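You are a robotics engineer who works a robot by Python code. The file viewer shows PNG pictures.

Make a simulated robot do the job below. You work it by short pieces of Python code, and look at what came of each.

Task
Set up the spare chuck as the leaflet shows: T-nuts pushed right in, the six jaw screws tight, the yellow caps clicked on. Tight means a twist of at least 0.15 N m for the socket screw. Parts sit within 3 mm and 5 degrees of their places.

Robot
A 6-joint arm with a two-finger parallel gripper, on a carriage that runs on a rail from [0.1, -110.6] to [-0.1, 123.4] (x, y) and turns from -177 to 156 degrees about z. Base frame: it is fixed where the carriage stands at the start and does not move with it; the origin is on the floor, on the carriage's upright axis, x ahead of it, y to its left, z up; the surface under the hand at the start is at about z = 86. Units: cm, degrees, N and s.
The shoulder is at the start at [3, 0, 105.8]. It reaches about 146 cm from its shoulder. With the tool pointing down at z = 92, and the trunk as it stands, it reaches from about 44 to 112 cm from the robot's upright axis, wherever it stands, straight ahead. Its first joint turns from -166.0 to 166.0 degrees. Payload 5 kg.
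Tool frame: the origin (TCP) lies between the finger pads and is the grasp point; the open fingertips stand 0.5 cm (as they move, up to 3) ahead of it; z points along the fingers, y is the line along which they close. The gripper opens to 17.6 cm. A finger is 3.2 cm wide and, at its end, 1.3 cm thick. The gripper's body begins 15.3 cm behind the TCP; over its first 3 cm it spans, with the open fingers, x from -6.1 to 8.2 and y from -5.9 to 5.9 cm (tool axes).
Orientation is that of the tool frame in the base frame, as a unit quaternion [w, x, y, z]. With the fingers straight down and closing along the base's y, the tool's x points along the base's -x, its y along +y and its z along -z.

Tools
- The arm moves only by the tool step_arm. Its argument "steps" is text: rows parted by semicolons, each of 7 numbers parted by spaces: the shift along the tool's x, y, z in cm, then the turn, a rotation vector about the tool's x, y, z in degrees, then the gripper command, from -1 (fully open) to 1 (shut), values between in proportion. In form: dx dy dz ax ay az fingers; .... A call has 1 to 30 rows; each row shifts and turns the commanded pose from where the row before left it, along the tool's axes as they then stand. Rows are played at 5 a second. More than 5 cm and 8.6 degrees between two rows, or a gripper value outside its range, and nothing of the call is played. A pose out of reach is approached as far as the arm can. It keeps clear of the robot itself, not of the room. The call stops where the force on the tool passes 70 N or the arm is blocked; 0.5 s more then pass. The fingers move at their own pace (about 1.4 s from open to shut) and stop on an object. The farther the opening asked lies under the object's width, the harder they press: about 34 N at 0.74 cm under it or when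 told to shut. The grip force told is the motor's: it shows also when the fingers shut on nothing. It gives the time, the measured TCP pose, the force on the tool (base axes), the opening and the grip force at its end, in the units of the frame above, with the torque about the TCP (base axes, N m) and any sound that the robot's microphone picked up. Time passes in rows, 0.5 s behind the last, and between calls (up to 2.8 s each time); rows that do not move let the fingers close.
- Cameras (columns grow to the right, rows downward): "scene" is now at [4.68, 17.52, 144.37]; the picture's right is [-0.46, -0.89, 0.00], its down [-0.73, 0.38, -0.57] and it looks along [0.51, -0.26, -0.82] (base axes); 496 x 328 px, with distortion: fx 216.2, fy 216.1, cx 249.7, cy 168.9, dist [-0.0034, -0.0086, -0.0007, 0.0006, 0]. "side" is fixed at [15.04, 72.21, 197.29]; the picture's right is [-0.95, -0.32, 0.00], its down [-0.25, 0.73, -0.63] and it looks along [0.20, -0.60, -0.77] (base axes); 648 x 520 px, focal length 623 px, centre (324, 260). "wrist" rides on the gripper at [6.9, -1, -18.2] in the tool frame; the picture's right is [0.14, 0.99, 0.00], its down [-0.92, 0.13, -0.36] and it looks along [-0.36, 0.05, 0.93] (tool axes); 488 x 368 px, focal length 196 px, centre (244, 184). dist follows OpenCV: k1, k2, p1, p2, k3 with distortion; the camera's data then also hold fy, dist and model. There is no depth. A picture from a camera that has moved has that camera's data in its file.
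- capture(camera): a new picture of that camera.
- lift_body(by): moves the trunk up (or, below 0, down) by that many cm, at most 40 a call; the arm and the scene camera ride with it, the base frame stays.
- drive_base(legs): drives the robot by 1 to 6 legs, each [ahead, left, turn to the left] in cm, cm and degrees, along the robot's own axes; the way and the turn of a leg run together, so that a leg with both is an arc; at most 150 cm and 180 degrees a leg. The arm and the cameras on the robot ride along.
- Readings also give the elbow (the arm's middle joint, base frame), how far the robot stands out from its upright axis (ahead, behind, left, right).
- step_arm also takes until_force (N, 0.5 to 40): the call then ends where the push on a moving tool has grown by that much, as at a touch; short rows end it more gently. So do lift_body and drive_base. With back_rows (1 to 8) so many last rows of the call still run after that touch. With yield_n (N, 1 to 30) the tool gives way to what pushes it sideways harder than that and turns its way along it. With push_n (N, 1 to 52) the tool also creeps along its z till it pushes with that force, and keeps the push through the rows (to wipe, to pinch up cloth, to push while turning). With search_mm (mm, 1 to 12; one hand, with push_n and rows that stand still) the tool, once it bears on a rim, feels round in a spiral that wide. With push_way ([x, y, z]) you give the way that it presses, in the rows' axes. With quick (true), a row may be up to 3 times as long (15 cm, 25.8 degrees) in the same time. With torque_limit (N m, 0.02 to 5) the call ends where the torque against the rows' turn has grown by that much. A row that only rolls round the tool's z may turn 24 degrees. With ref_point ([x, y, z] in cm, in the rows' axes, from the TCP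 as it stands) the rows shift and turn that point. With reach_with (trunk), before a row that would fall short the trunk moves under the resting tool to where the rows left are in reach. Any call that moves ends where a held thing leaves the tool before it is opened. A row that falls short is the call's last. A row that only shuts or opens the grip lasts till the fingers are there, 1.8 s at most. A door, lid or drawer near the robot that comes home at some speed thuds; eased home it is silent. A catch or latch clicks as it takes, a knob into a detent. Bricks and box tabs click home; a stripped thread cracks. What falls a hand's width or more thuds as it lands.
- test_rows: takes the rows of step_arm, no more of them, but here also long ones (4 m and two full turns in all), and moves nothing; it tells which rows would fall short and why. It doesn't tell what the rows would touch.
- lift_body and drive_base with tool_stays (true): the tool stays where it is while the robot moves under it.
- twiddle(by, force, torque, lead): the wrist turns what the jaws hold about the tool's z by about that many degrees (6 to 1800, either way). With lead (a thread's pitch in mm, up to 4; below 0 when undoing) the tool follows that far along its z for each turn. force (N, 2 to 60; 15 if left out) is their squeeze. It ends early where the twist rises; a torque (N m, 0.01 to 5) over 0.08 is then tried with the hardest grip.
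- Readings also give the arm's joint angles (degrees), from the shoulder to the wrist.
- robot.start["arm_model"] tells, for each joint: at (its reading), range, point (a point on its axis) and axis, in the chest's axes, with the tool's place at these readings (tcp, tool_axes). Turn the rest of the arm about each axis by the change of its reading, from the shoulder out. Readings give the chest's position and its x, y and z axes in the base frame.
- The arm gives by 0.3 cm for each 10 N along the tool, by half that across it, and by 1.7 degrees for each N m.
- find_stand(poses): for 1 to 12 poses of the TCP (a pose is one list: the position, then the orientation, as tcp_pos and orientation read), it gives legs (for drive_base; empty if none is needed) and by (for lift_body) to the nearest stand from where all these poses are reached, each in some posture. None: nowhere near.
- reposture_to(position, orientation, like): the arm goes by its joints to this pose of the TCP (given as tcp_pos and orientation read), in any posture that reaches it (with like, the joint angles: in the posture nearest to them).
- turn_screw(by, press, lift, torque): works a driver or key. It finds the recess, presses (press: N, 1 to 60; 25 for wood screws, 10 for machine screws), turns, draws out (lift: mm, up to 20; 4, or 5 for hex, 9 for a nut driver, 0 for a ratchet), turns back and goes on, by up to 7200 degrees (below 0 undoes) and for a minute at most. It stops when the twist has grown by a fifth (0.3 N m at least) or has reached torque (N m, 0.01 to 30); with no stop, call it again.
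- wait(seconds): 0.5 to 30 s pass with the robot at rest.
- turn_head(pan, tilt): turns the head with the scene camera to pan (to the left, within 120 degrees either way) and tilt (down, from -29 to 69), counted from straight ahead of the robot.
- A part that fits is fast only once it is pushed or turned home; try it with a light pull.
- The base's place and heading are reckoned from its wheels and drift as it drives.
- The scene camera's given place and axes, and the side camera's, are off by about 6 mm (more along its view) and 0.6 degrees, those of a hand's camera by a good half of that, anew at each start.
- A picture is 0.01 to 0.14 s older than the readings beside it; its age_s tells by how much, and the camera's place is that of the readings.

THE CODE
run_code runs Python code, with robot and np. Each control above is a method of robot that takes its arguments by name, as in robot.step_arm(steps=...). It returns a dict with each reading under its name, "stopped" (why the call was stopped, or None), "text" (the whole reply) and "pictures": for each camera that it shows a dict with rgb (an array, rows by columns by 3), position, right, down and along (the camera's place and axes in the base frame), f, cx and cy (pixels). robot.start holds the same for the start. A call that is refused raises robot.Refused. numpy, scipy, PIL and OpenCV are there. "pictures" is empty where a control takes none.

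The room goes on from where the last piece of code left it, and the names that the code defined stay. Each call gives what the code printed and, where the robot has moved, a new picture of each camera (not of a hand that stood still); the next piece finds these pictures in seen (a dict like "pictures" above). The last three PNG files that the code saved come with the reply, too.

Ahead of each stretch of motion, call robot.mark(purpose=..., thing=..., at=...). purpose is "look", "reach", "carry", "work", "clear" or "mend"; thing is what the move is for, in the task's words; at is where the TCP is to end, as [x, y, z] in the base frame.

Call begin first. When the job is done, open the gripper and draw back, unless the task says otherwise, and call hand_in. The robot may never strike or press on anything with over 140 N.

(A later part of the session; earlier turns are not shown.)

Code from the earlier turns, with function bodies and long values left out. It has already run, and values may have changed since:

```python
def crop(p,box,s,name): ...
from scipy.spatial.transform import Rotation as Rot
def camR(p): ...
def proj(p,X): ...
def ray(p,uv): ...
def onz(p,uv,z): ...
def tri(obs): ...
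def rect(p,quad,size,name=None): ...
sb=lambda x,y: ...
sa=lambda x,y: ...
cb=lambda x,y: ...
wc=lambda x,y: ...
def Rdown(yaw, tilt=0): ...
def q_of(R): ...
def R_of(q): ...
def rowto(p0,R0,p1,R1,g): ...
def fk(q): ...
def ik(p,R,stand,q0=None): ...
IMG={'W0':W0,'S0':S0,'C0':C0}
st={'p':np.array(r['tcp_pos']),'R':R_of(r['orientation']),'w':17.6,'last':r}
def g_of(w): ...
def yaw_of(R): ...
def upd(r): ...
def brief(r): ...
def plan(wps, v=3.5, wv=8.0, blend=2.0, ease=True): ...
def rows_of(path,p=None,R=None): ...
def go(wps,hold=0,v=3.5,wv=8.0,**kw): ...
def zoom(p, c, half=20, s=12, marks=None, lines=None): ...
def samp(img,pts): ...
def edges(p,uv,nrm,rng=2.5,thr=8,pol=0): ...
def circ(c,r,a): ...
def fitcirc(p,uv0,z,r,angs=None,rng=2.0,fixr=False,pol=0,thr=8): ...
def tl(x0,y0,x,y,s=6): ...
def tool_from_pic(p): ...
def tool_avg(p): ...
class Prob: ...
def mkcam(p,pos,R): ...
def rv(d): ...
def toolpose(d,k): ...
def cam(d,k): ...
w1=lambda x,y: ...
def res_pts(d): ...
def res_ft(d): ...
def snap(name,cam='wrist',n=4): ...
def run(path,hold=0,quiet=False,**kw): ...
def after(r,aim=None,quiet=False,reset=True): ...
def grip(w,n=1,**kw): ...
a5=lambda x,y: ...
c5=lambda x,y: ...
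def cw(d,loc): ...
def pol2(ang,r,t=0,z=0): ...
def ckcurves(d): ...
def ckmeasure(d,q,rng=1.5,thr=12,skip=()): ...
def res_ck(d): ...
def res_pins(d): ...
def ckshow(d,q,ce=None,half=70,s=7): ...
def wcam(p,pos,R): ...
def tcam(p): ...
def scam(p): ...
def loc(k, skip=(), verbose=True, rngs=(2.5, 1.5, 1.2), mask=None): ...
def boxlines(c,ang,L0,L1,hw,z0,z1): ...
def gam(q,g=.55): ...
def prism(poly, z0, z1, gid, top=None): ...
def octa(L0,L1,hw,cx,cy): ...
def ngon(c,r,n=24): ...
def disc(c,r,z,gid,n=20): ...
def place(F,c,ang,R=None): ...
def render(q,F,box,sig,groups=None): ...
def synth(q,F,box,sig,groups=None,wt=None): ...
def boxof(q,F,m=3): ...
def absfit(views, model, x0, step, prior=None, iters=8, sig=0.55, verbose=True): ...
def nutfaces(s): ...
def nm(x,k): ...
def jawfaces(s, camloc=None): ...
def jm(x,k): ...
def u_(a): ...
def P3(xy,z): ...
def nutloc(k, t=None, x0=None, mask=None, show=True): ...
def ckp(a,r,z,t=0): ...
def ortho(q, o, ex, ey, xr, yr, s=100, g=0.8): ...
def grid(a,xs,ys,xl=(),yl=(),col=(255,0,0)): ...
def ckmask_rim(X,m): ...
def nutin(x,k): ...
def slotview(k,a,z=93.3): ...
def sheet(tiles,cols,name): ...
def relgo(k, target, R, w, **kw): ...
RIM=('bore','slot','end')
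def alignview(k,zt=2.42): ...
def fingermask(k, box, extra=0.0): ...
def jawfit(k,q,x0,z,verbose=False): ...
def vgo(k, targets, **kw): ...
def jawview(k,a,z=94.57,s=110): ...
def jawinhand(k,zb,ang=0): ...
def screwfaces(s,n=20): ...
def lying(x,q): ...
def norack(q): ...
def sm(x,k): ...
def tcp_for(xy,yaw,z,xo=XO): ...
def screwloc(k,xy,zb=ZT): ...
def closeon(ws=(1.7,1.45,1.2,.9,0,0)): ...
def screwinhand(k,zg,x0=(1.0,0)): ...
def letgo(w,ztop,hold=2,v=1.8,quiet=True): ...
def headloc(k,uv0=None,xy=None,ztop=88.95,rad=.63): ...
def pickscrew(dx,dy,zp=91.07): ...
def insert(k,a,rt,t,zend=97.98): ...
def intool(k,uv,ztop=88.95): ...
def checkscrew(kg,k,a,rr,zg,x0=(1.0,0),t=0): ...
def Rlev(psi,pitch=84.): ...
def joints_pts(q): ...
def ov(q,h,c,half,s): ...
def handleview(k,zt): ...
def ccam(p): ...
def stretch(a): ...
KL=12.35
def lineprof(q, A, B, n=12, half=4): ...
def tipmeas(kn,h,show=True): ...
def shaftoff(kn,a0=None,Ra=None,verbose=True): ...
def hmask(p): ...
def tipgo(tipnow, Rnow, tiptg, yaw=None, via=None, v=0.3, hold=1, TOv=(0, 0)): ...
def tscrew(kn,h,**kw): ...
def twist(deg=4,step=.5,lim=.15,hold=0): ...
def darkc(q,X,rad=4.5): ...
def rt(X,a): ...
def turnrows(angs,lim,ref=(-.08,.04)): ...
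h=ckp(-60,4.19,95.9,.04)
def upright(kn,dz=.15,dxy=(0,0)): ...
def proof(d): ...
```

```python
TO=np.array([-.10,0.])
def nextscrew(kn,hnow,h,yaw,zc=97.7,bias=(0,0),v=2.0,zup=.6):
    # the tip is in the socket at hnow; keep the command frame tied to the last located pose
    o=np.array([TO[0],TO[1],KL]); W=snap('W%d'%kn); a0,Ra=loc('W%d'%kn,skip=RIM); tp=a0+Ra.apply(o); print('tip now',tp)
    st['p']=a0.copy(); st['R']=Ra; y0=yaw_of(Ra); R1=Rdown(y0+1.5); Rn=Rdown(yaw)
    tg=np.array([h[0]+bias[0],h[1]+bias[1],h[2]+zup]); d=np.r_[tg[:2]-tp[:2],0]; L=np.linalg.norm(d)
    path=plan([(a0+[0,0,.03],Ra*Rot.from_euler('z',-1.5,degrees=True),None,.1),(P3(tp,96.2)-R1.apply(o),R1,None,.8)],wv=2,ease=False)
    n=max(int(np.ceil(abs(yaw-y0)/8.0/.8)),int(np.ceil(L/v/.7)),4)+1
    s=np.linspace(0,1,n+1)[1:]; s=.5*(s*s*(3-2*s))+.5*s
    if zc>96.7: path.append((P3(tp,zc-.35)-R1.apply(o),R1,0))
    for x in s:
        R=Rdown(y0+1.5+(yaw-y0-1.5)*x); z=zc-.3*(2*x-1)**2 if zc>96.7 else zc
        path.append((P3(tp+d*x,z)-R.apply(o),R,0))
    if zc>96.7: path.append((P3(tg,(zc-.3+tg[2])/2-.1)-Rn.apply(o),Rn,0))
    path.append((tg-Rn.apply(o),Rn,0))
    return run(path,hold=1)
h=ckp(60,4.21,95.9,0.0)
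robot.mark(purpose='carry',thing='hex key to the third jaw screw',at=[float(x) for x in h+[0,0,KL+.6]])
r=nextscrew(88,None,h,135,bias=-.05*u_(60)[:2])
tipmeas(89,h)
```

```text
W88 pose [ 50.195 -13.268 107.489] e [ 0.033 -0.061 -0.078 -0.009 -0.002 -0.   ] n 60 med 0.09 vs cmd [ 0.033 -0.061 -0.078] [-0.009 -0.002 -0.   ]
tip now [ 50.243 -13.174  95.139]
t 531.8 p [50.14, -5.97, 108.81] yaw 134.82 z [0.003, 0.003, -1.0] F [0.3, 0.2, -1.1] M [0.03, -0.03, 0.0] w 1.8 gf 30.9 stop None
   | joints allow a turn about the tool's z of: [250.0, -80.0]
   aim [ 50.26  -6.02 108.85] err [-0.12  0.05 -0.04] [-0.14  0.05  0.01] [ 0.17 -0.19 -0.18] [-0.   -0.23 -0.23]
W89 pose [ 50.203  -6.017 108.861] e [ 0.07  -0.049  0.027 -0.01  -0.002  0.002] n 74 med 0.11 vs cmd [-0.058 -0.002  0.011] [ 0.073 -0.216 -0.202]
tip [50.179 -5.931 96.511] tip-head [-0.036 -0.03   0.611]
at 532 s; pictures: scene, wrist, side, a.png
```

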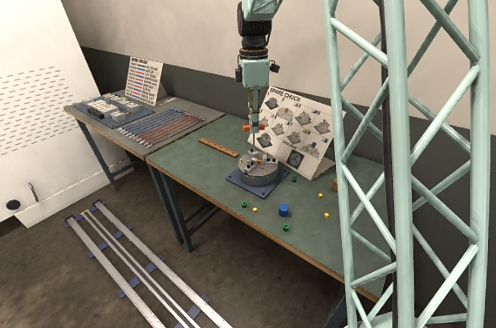

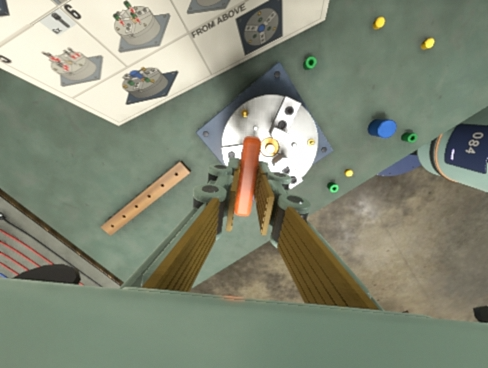

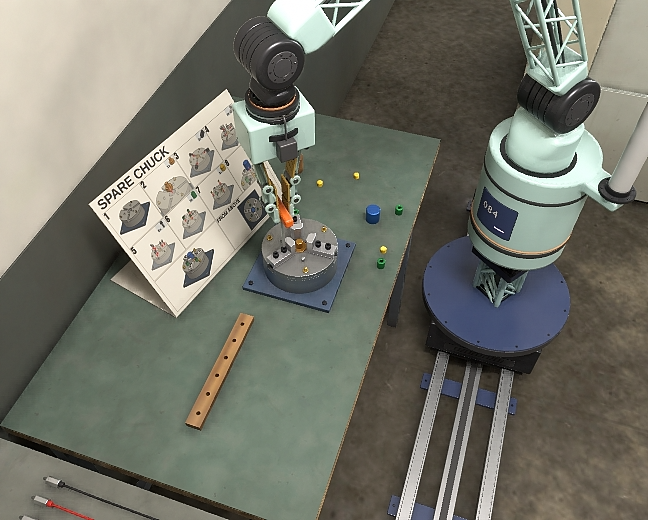

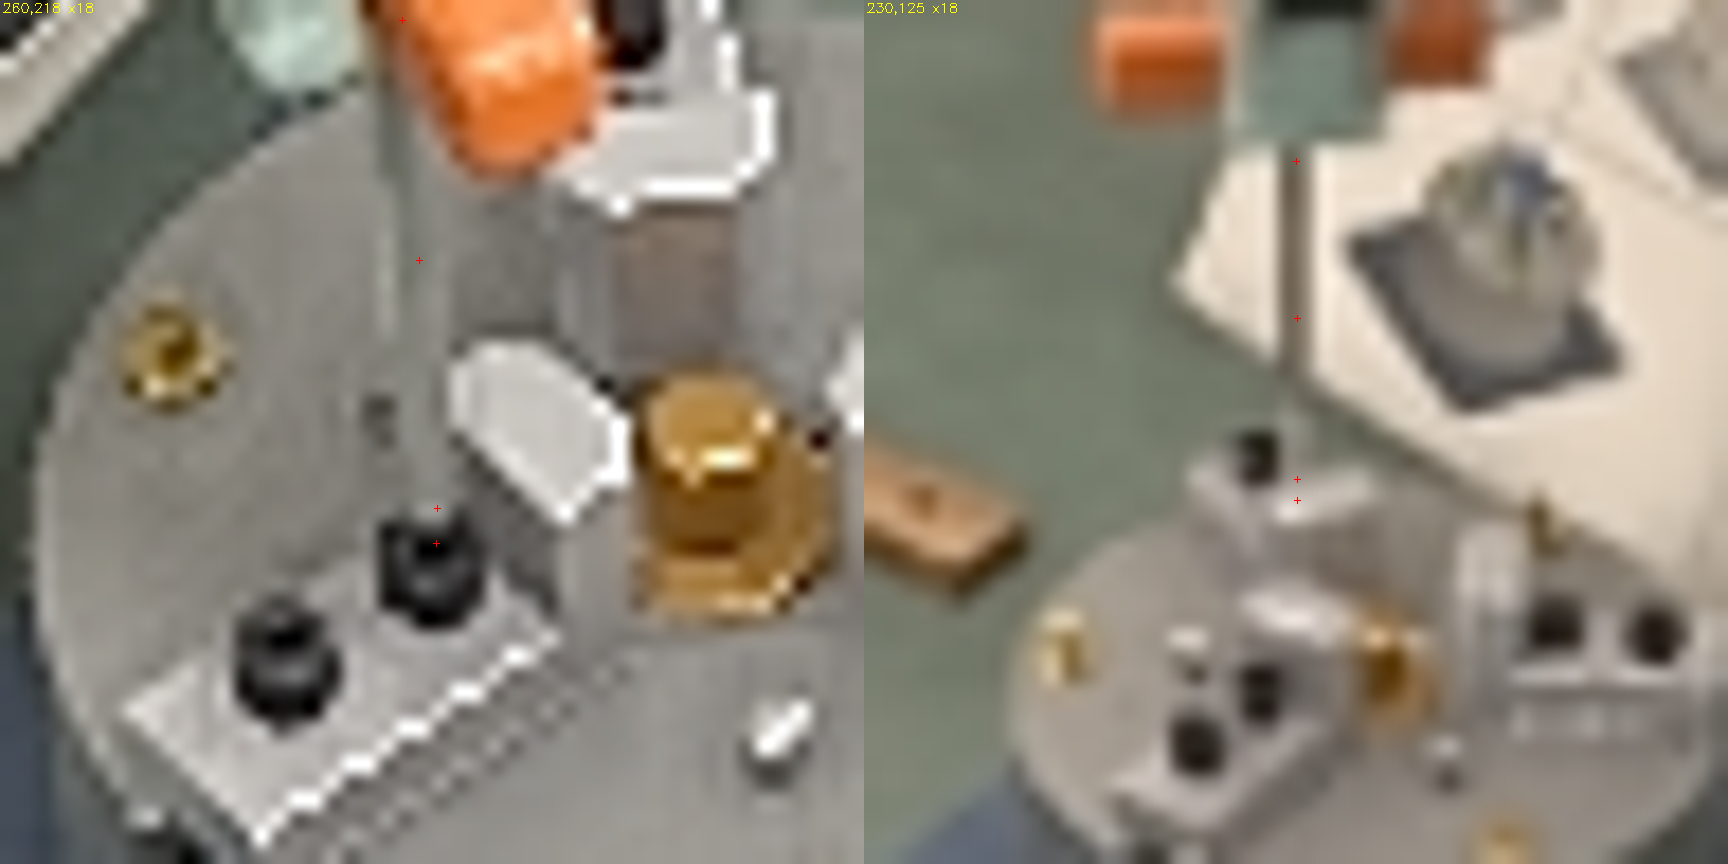

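```python
robot.mark(purpose='work',thing='third jaw screw, with the hex key',at=[float(x) for x in h+[0,0,KL-.7]])
r=tscrew(90,h)
def jawcmp(ks,a,name='b.png'):
    t=[]
    for k in ks:
        q=scam(IMG['S%d'%k]); t.append(zoom(gam(q,.8),proj(q,ckp(a,4.8,95.2))[0],21,14,[proj(q,ckp(a,r_,z,tt))[0] for r_,z in ((7.97,94.75),(3.3,96.8)) for tt in (-1.32,1.32)]+[proj(q,ckp(a,r_,95.5))[0] for r_ in (4.2,6.4)]))
    sheet(t,3,name)
    for k in ks:
        q=scam(IMG['S%d'%k]); c=darkc(q,ckp(a,6.4,95.5),4.2); q2=ccam(IMG['C%d'%k]); c2=darkc(q2,ckp(a,6.4,95.5),2.2); print(k,'outer head side',rt(onz(q,c,95.5),a),'scene',rt(onz(q2,c2,95.5),a))
jawcmp((89,90),60)
```

```text
{'stopped': None, 'clock': 593.0, 'tcp_pos': [50.05, -6.01, 108.37], 'orientation': [-0.002, 0.707, 0.707, 0.005], 'wrist_force': [0.3, 0.6, -0.4], 'moment': [0.0, 0.0, 0.02], 'width': 1.8, 'grasp_force': 30.7, 'joint angles': [4.8, 25.8, 0.0, 95.6, 0.2, 58.1, 140.1], 'turned': 461.0}
[]
lean [ 0.57  -0.229 -0.001] yaw -90.0860149692954
W90 pose [ 50.12   -5.939 108.417] e [ 0.072  0.001 -0.001  0.003 -0.002  0.001] n 63 med 0.09 vs cmd [ 0.072  0.001 -0.001] [ 0.003 -0.002  0.001]
tip [50.17  -5.916 96.067] tip-head [-0.045 -0.015  0.167]
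code89:8: RuntimeWarning: invalid value encountered in scalar divide
  s,pr=lineprof(qs,a0+Ra.apply([0,0,d0]),a0+Ra.apply([0,0,d1]),half=3.5); g=pr[:,0]-pr[:,1]; bg=np.linspace(g[0],g[-1],len(g)); w=np.clip(g-bg,0,None); w=np.clip(w-.2*w.max(),0,None); os_.append((w*s).sum()/w.sum())
90 scene [-0.02  0.01  0.05 -0.76] side [nan nan nan] world off [nan nan] tool [nan nan nan] tip [   nan    nan 96.068]
89 outer head side [ 6.5  -0.01] scene [ 6.79 -0.14]
90 outer head side [ 6.45 -0.02] scene [ 6.76 -0.18]
at 593 s; pictures: scene, wrist, side, a.png, b.png
```

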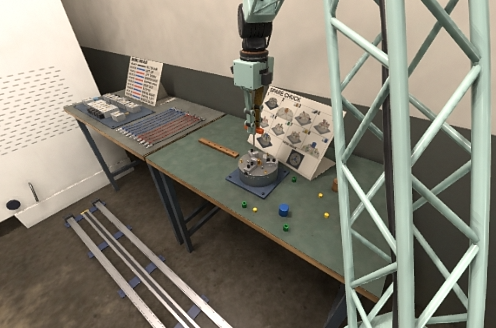

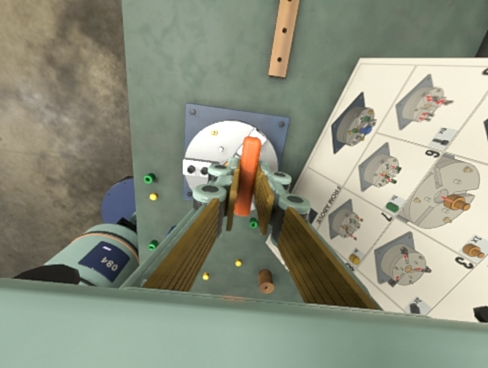

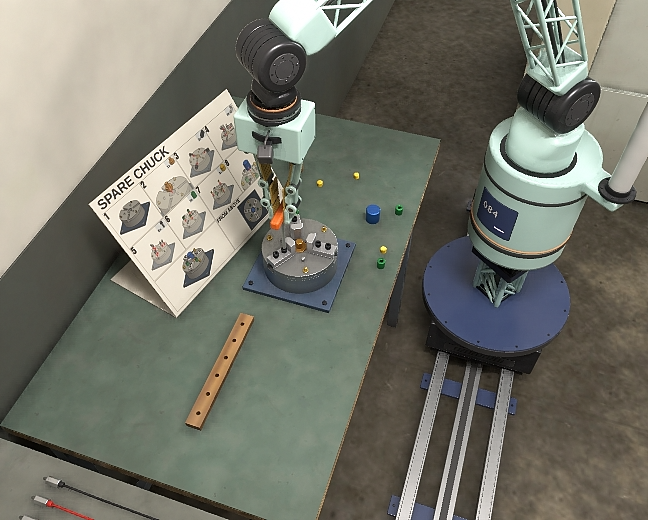

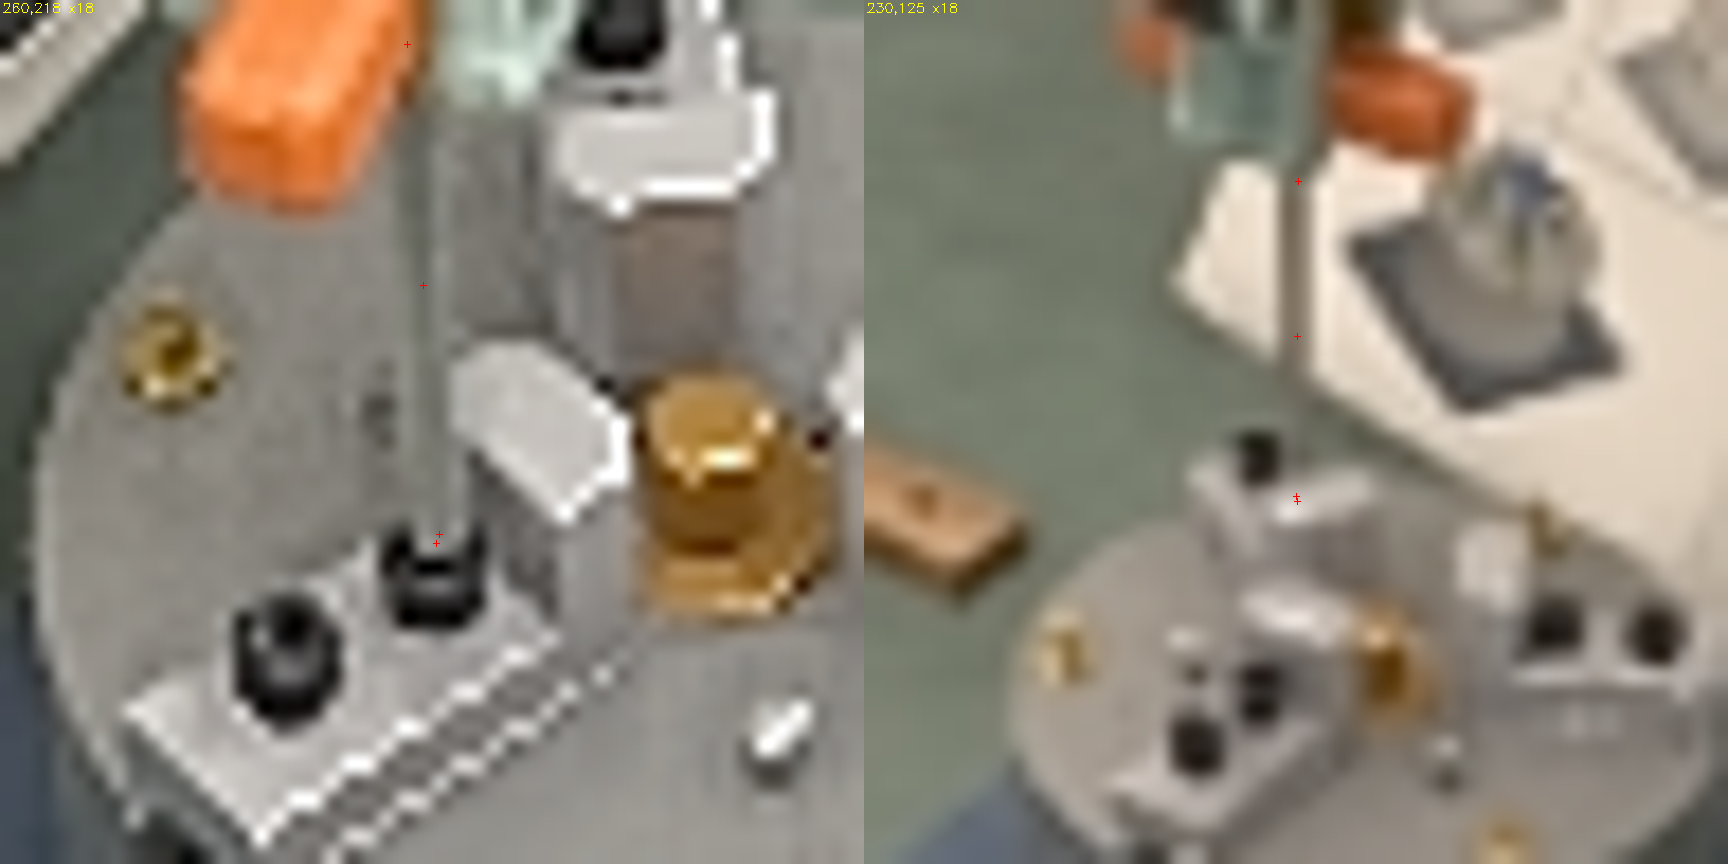

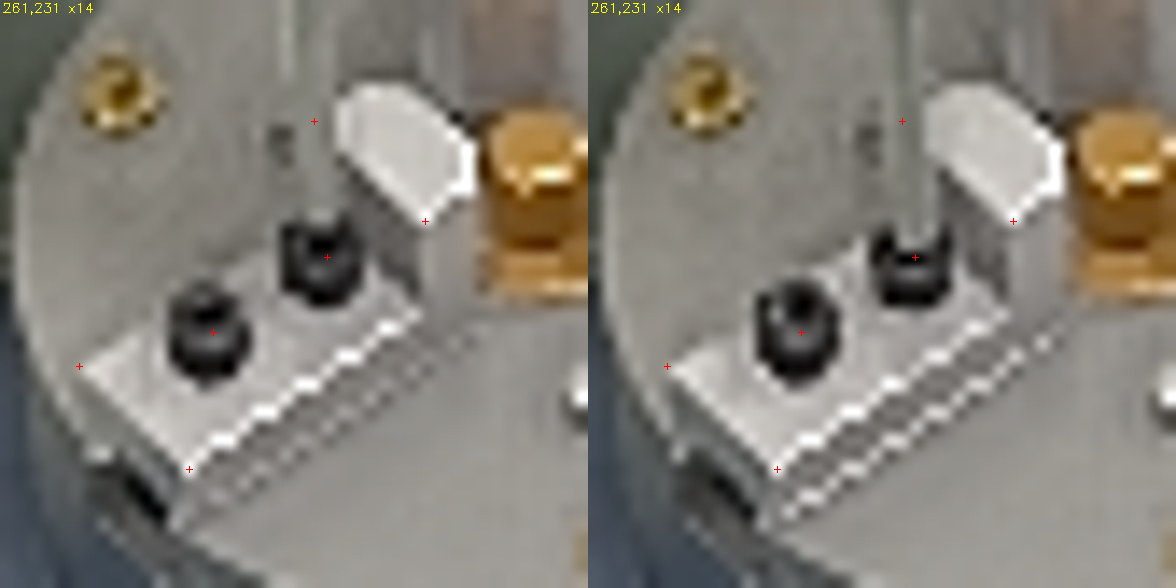

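```python
def tscrew(kn,h,**kw):
    a=dict(by=2400,press=10,lift=5,torque=0.25); a.update(kw)
    r=robot.turn_screw(**a); after(r,quiet=True)
    print({k:r[k] for k in r if k not in('text','pictures','elbow','trunk travel left (down, up)','robot x, y, heading','stands out','chest position','chest axes','head pan, tilt')})
    ex=[l for l in r['text'].split('\n') if l.split(':')[0] not in r]; print(ex)
    print('lean',(st['R']*Rdown(yaw_of(st['R'])).inv()).as_rotvec(degrees=True),'yaw',yaw_of(st['R']))
    tipmeas(kn,h); return r
r=upright(90,.15)
r=tscrew(91,h); jawcmp((89,91),60)
```

```text
t 593.6 p [50.11, -5.82, 108.58] yaw -90.16 z [-0.006, 0.003, -1.0] F [0.3, 0.6, -0.7] M [-0.01, 0.03, 0.01] w 1.8 gf 31.1 stop None
   | joints allow a turn about the tool's z of: [30.0, -310.0]
   aim [ 50.17  -5.82 108.57] err [-0.06 -0.    0.01] [-0.01 -0.14 -0.28] [ 0.16  0.32 -0.08] [ 0.19  0.26 -0.07]
{'stopped': None, 'clock': 643.0, 'tcp_pos': [50.1, -5.75, 108.16], 'orientation': [0.001, 0.672, 0.74, 0.0], 'wrist_force': [1.0, 0.1, -0.8], 'moment': [-0.01, 0.03, 0.01], 'width': 1.8, 'grasp_force': 30.8, 'joint angles': [4.7, 26.2, 0.0, 95.2, -0.2, 58.5, 134.8], 'turned': 662.0}
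[]
lean [-0.042 -0.106  0.   ] yaw -84.52509113516966
W91 pose [ 50.193  -5.802 108.161] e [ 0.063  0.047 -0.062  0.01  -0.007  0.001] n 66 med 0.09 vs cmd [ 0.063  0.047 -0.062] [ 0.01  -0.007  0.001]
tip [50.227 -5.908 95.811] tip-head [ 0.012 -0.007 -0.089]
89 outer head side [ 6.5  -0.01] scene [ 6.79 -0.14]
91 outer head side [ 6.44 -0.01] scene [ 6.76 -0.18]
at 643 s; pictures: scene, wrist, side, a.png, b.png
```

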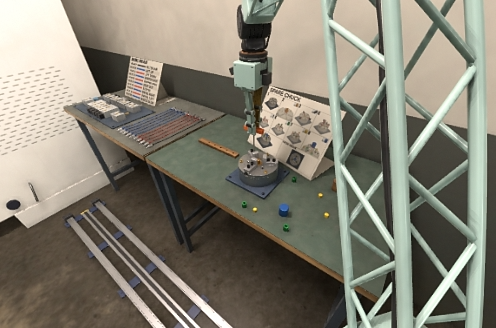

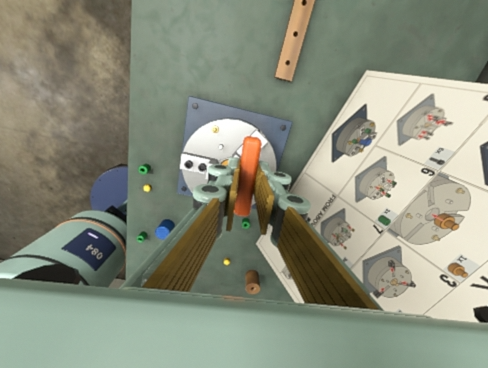

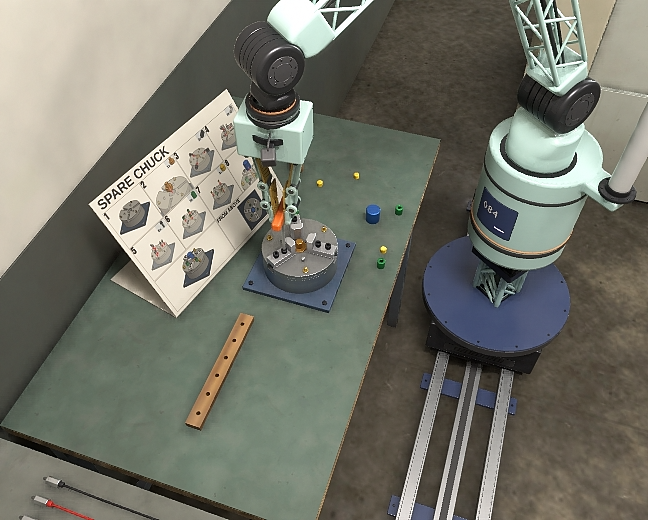

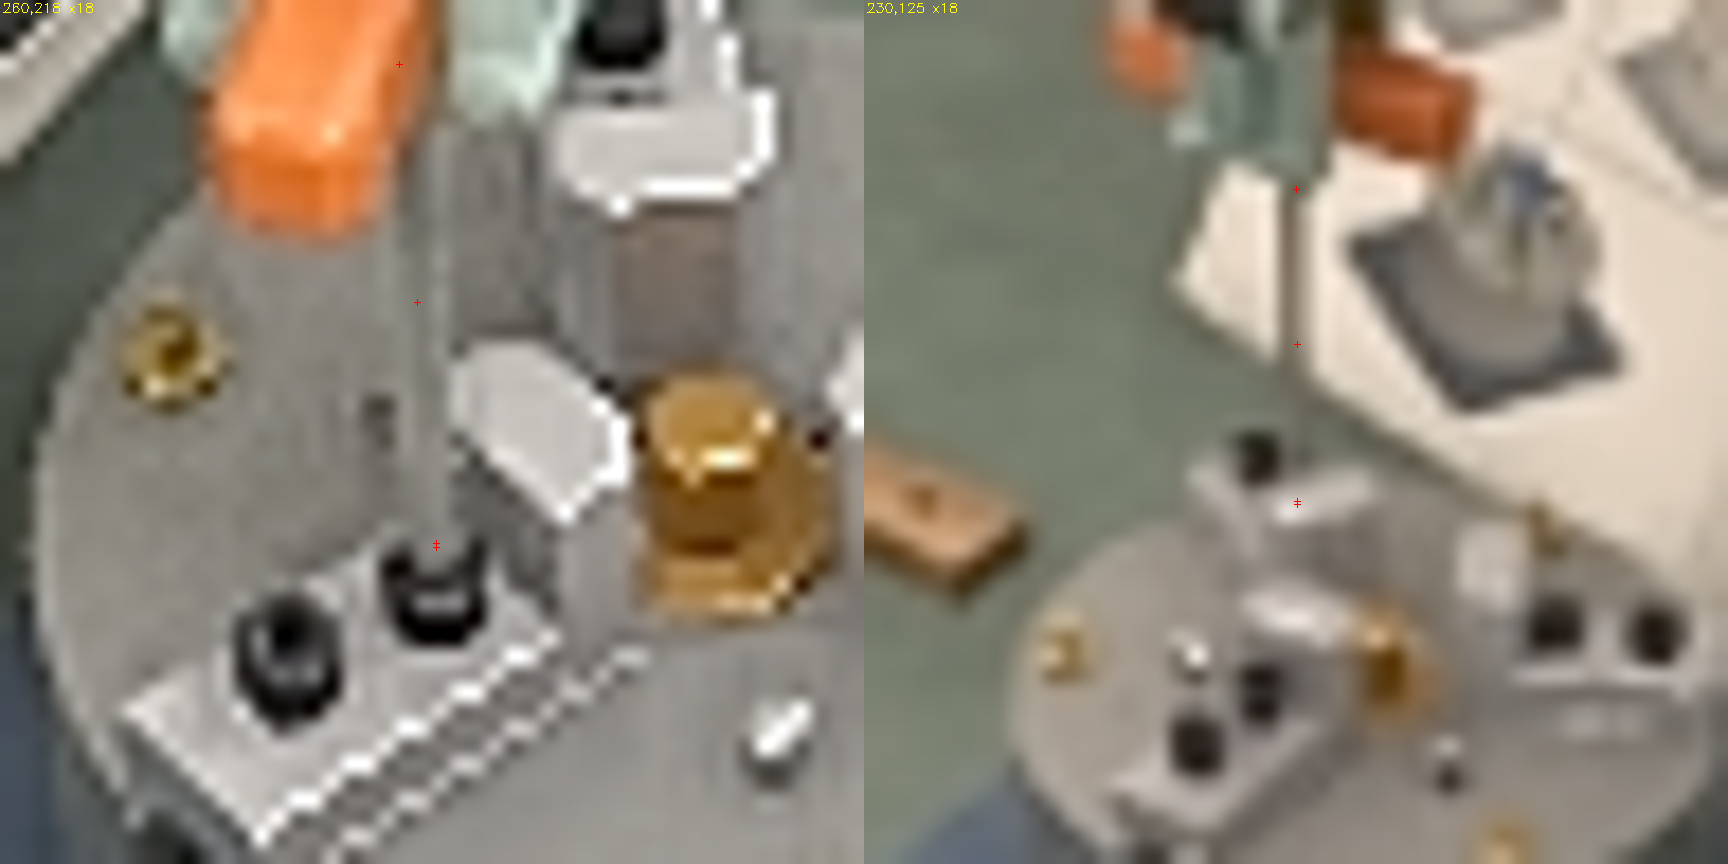

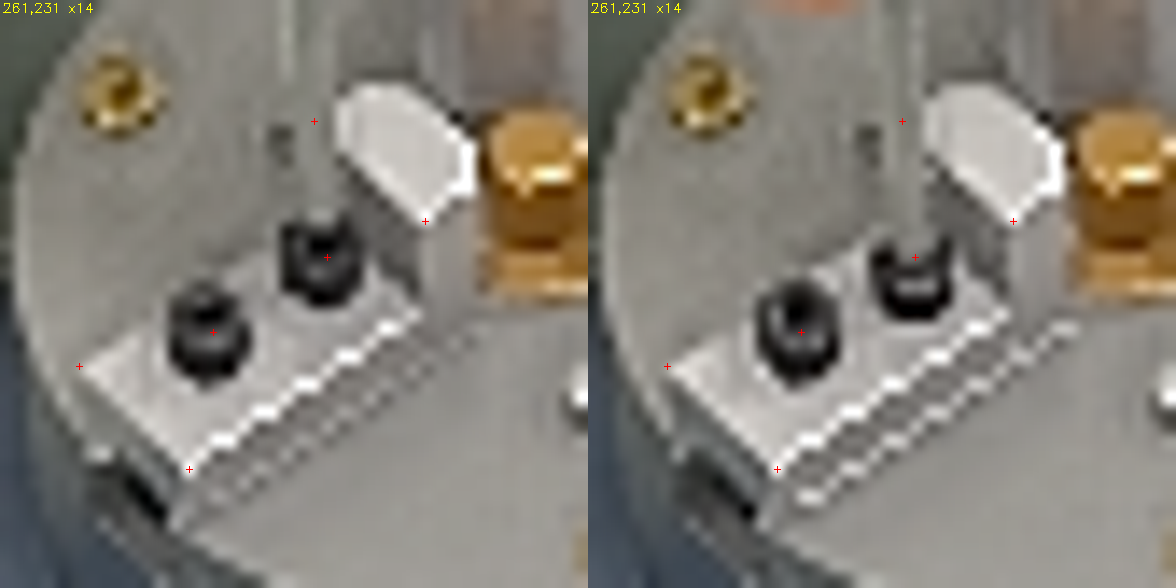

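```python
r=upright(91,.15,-.03*u_(60)[:2])
r=tscrew(92,h); jawcmp((89,92),60)
```

```text
t 643.8 p [50.03, -5.85, 108.47] yaw -84.57 z [0.003, 0.0, -1.0] F [0.6, 0.1, 0.1] M [-0.03, 0.05, -0.01] w 1.8 gf 30.7 stop None
   | joints allow a turn about the tool's z of: [30.0, -300.0]
   aim [ 50.2   -5.83 108.31] err [-0.17 -0.02  0.16] [-0.1  -0.06  0.07] [ 0.01 -0.16 -0.05] [-0.01 -0.09 -0.01]
{'stopped': 'the twist has grown', 'clock': 669.4, 'tcp_pos': [50.09, -5.8, 107.46], 'orientation': [0.001, 0.565, 0.825, 0.002], 'wrist_force': [-0.3, 0.3, 0.0], 'moment': [0.02, -0.02, 0.02], 'width': 1.8, 'grasp_force': 31.3, 'joint angles': [4.7, 26.4, 0.0, 95.7, -0.1, 57.7, 119.0], 'turned': 18.0}
[]
lean [ 0.099 -0.255  0.   ] yaw -68.7952605963093
W92 pose [ 50.139  -5.795 107.473] e [-0.011  0.064 -0.037  0.022 -0.001 -0.001] n 74 med 0.16 vs cmd [-0.011  0.064 -0.037] [ 0.022 -0.001 -0.001]
tip [50.231 -5.862 95.123] tip-head [ 0.016  0.039 -0.777]
89 outer head side [ 6.5  -0.01] scene [ 6.79 -0.14]
92 outer head side [ 6.44 -0.03] scene [ 6.81 -0.14]
at 669 s; pictures: scene, wrist, side, a.png, b.png
```

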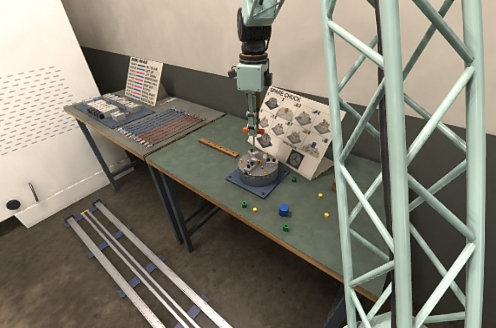

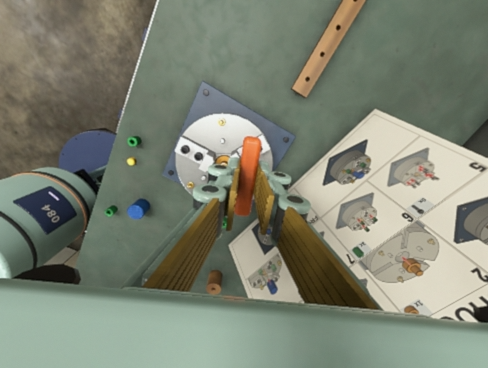

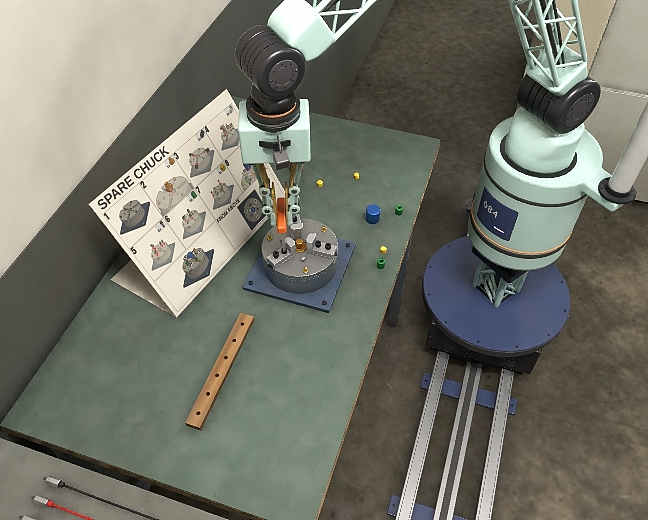

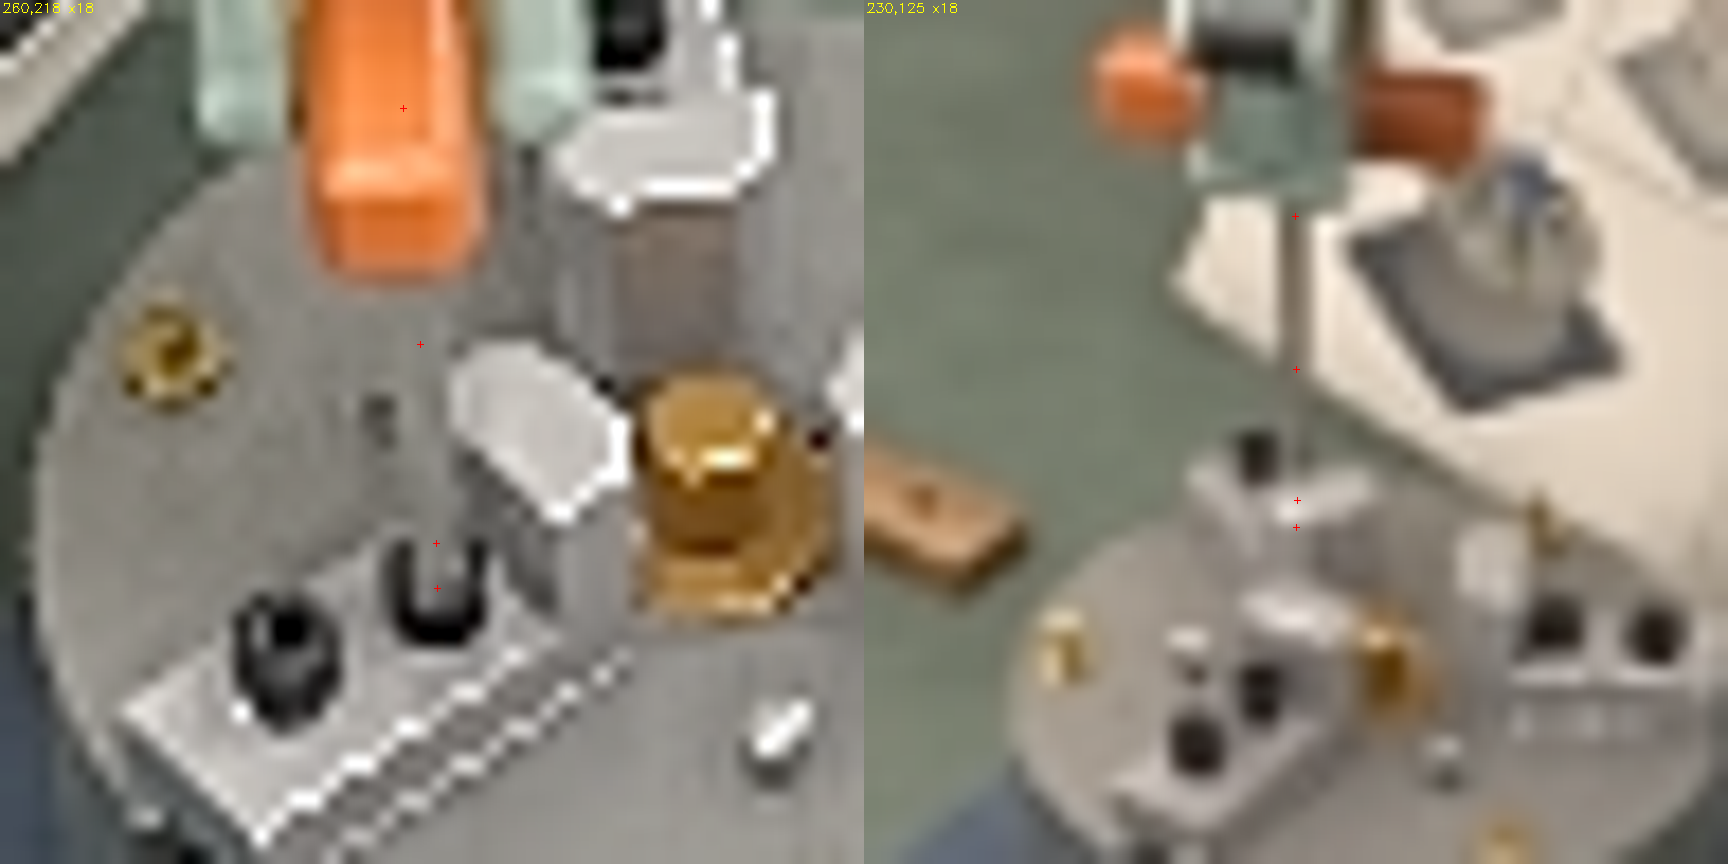

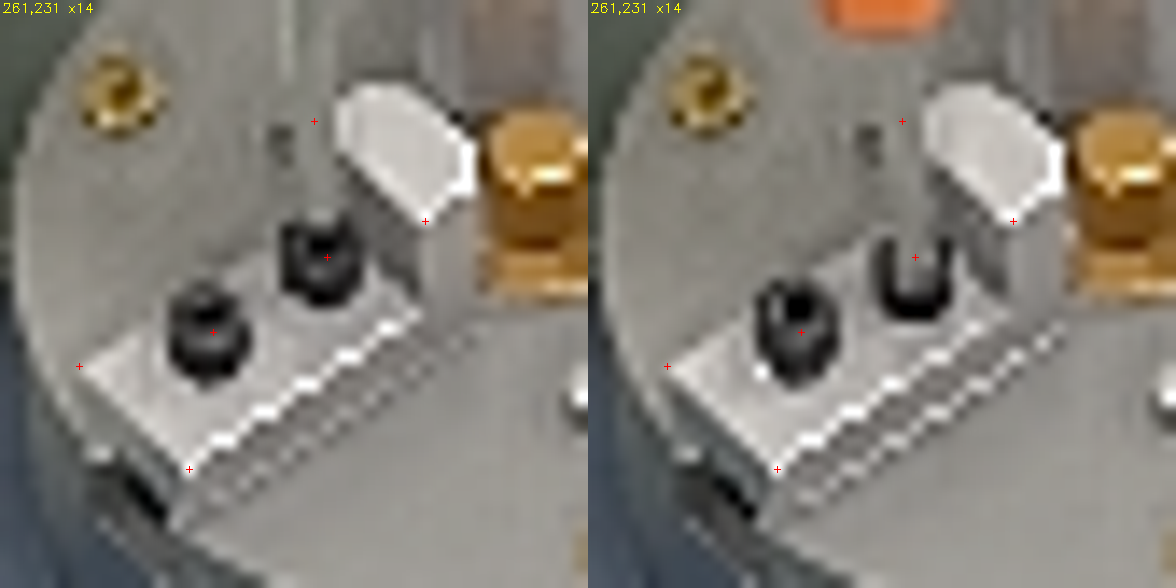

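```python
r=turnrows([.8]*30,.25,ref=(-.1,0))
```

```text
turn stopped in row 9: the torque grew by the amount asked; the commanded pose is now the measured one M [-0.1, 0.03, 0.07] F [-0.2, -0.7, -0.8] yaw -68.7952605963093 -> -74.13778058481154 p [ 50.162  -5.878 107.516] []
at 672 s; pictures: scene, wrist, side
```

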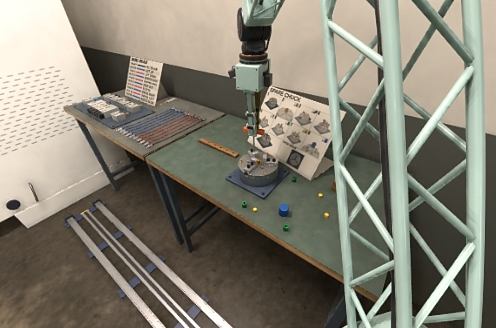

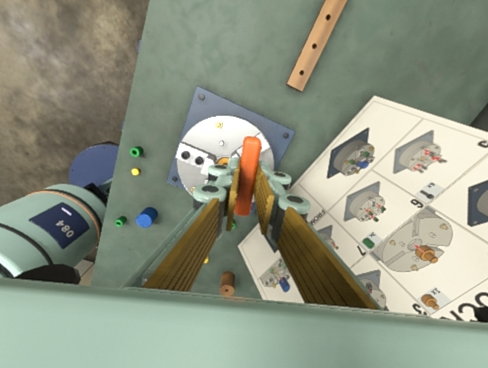

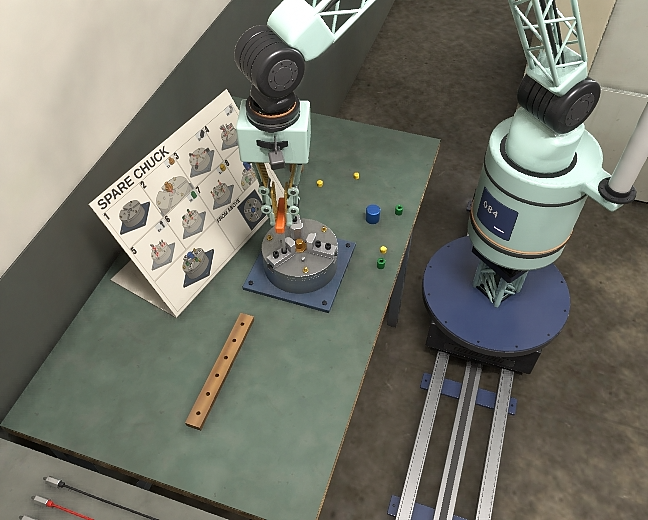

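```python
h=ckp(60,6.42,95.9,-.01)
robot.mark(purpose='carry',thing='hex key to the fourth jaw screw',at=[float(x) for x in h+[0,0,KL+.6]])
r=nextscrew(93,None,h,-70,zc=96.6,v=1.0)
tipmeas(94,h)
```

```text
W93 pose [ 50.166  -5.801 107.504] e [ 0.004  0.077 -0.012  0.015 -0.001 -0.001] n 71 med 0.13 vs cmd [ 0.004  0.077 -0.012] [ 0.015 -0.001 -0.001]
tip now [50.229 -5.869 95.154]
t 673.7 p [51.08, -3.87, 109.0] yaw -69.80 z [0.0, -0.003, -1.0] F [-0.9, 0.4, -1.2] M [0.05, 0.0, 0.05] w 1.8 gf 30.8 stop None
   | joints allow a turn about the tool's z of: [50.0, -290.0]
   aim [ 51.29  -3.9  108.85] err [-0.21  0.03  0.15] [-0.06 -0.09  0.12] [-0.16 -0.03  0.2 ] [-0.06 -0.    0.28]
W94 pose [ 51.236  -3.915 108.671] e [ 0.08   0.012 -0.312  0.009 -0.004  0.002] n 54 med 0.13 vs cmd [-0.058 -0.016 -0.179] [-0.1   -0.021  0.246]
tip [51.275 -4.03  96.322] tip-head [-0.053 -0.038  0.422]
at 674 s; pictures: scene, wrist, side, a.png
```

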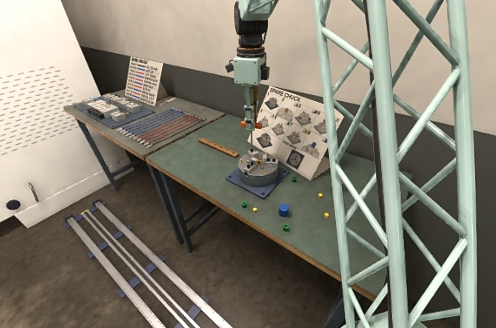

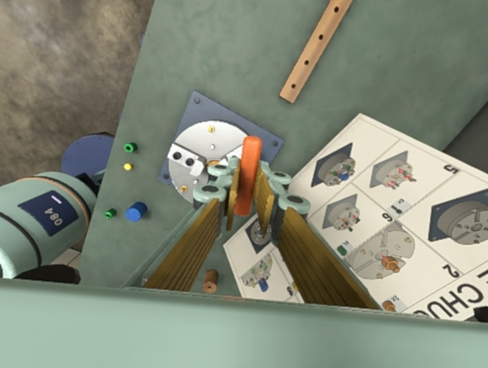

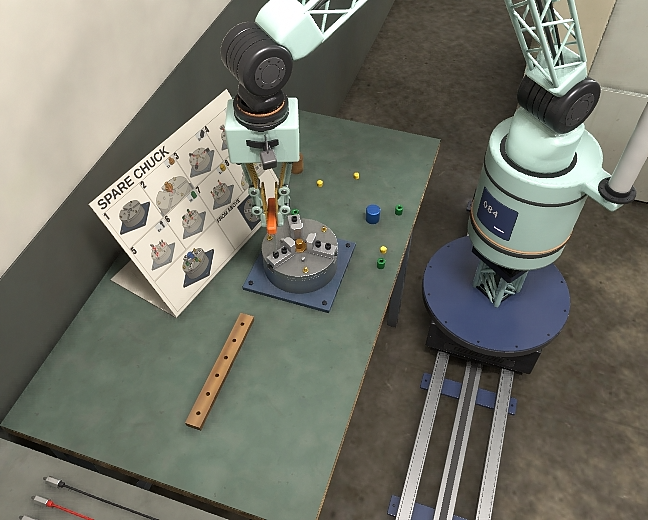

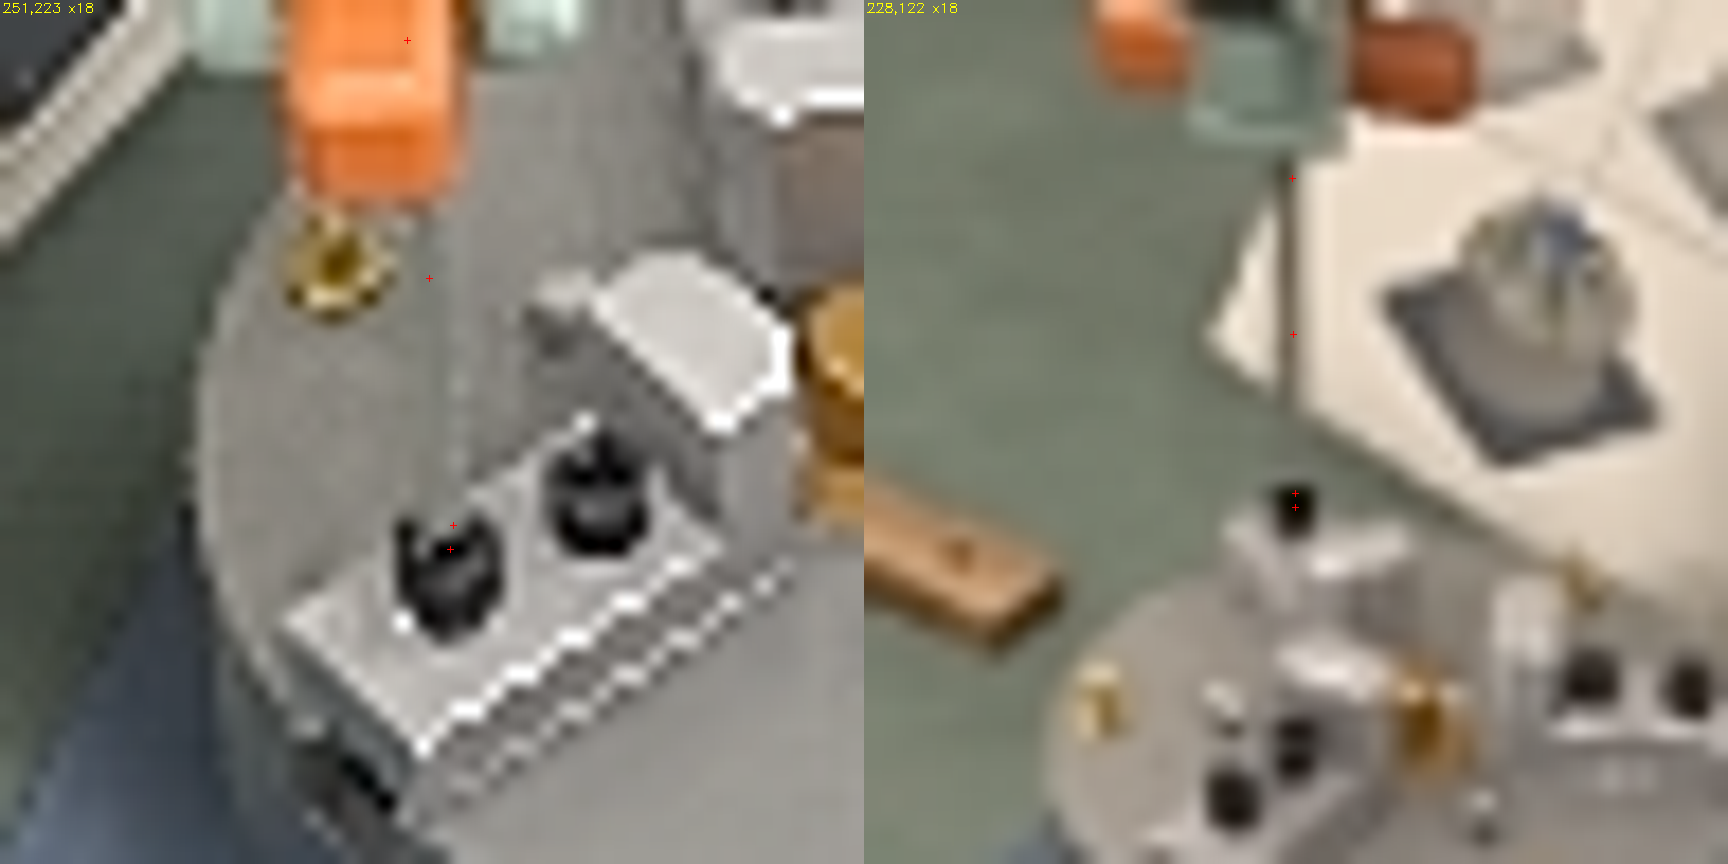

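```python
robot.mark(purpose='work',thing='fourth jaw screw, with the hex key',at=[float(x) for x in h+[0,0,KL-.7]])
r=tscrew(95,h)
```

```text
{'stopped': None, 'clock': 721.4, 'tcp_pos': [51.01, -3.93, 108.49], 'orientation': [0.001, 0.671, 0.741, 0.001], 'wrist_force': [0.4, 0.8, -0.8], 'moment': [0.02, 0.02, -0.01], 'width': 1.8, 'grasp_force': 31.6, 'joint angles': [4.4, 27.7, 0.0, 92.1, -0.1, 60.1, 134.8], 'turned': 614.0}
[]
lean [ 0.047 -0.114 -0.   ] yaw -84.30061408150475
W95 pose [ 51.243  -3.99  108.225] e [ 0.156  0.009 -0.246  0.01  -0.006  0.002] n 53 med 0.09 vs cmd [ 0.156  0.009 -0.246] [ 0.01  -0.006  0.002]
tip [51.279 -4.077 95.875] tip-head [-0.05  -0.085 -0.025]
at 721 s; pictures: scene, wrist, side, a.png
```

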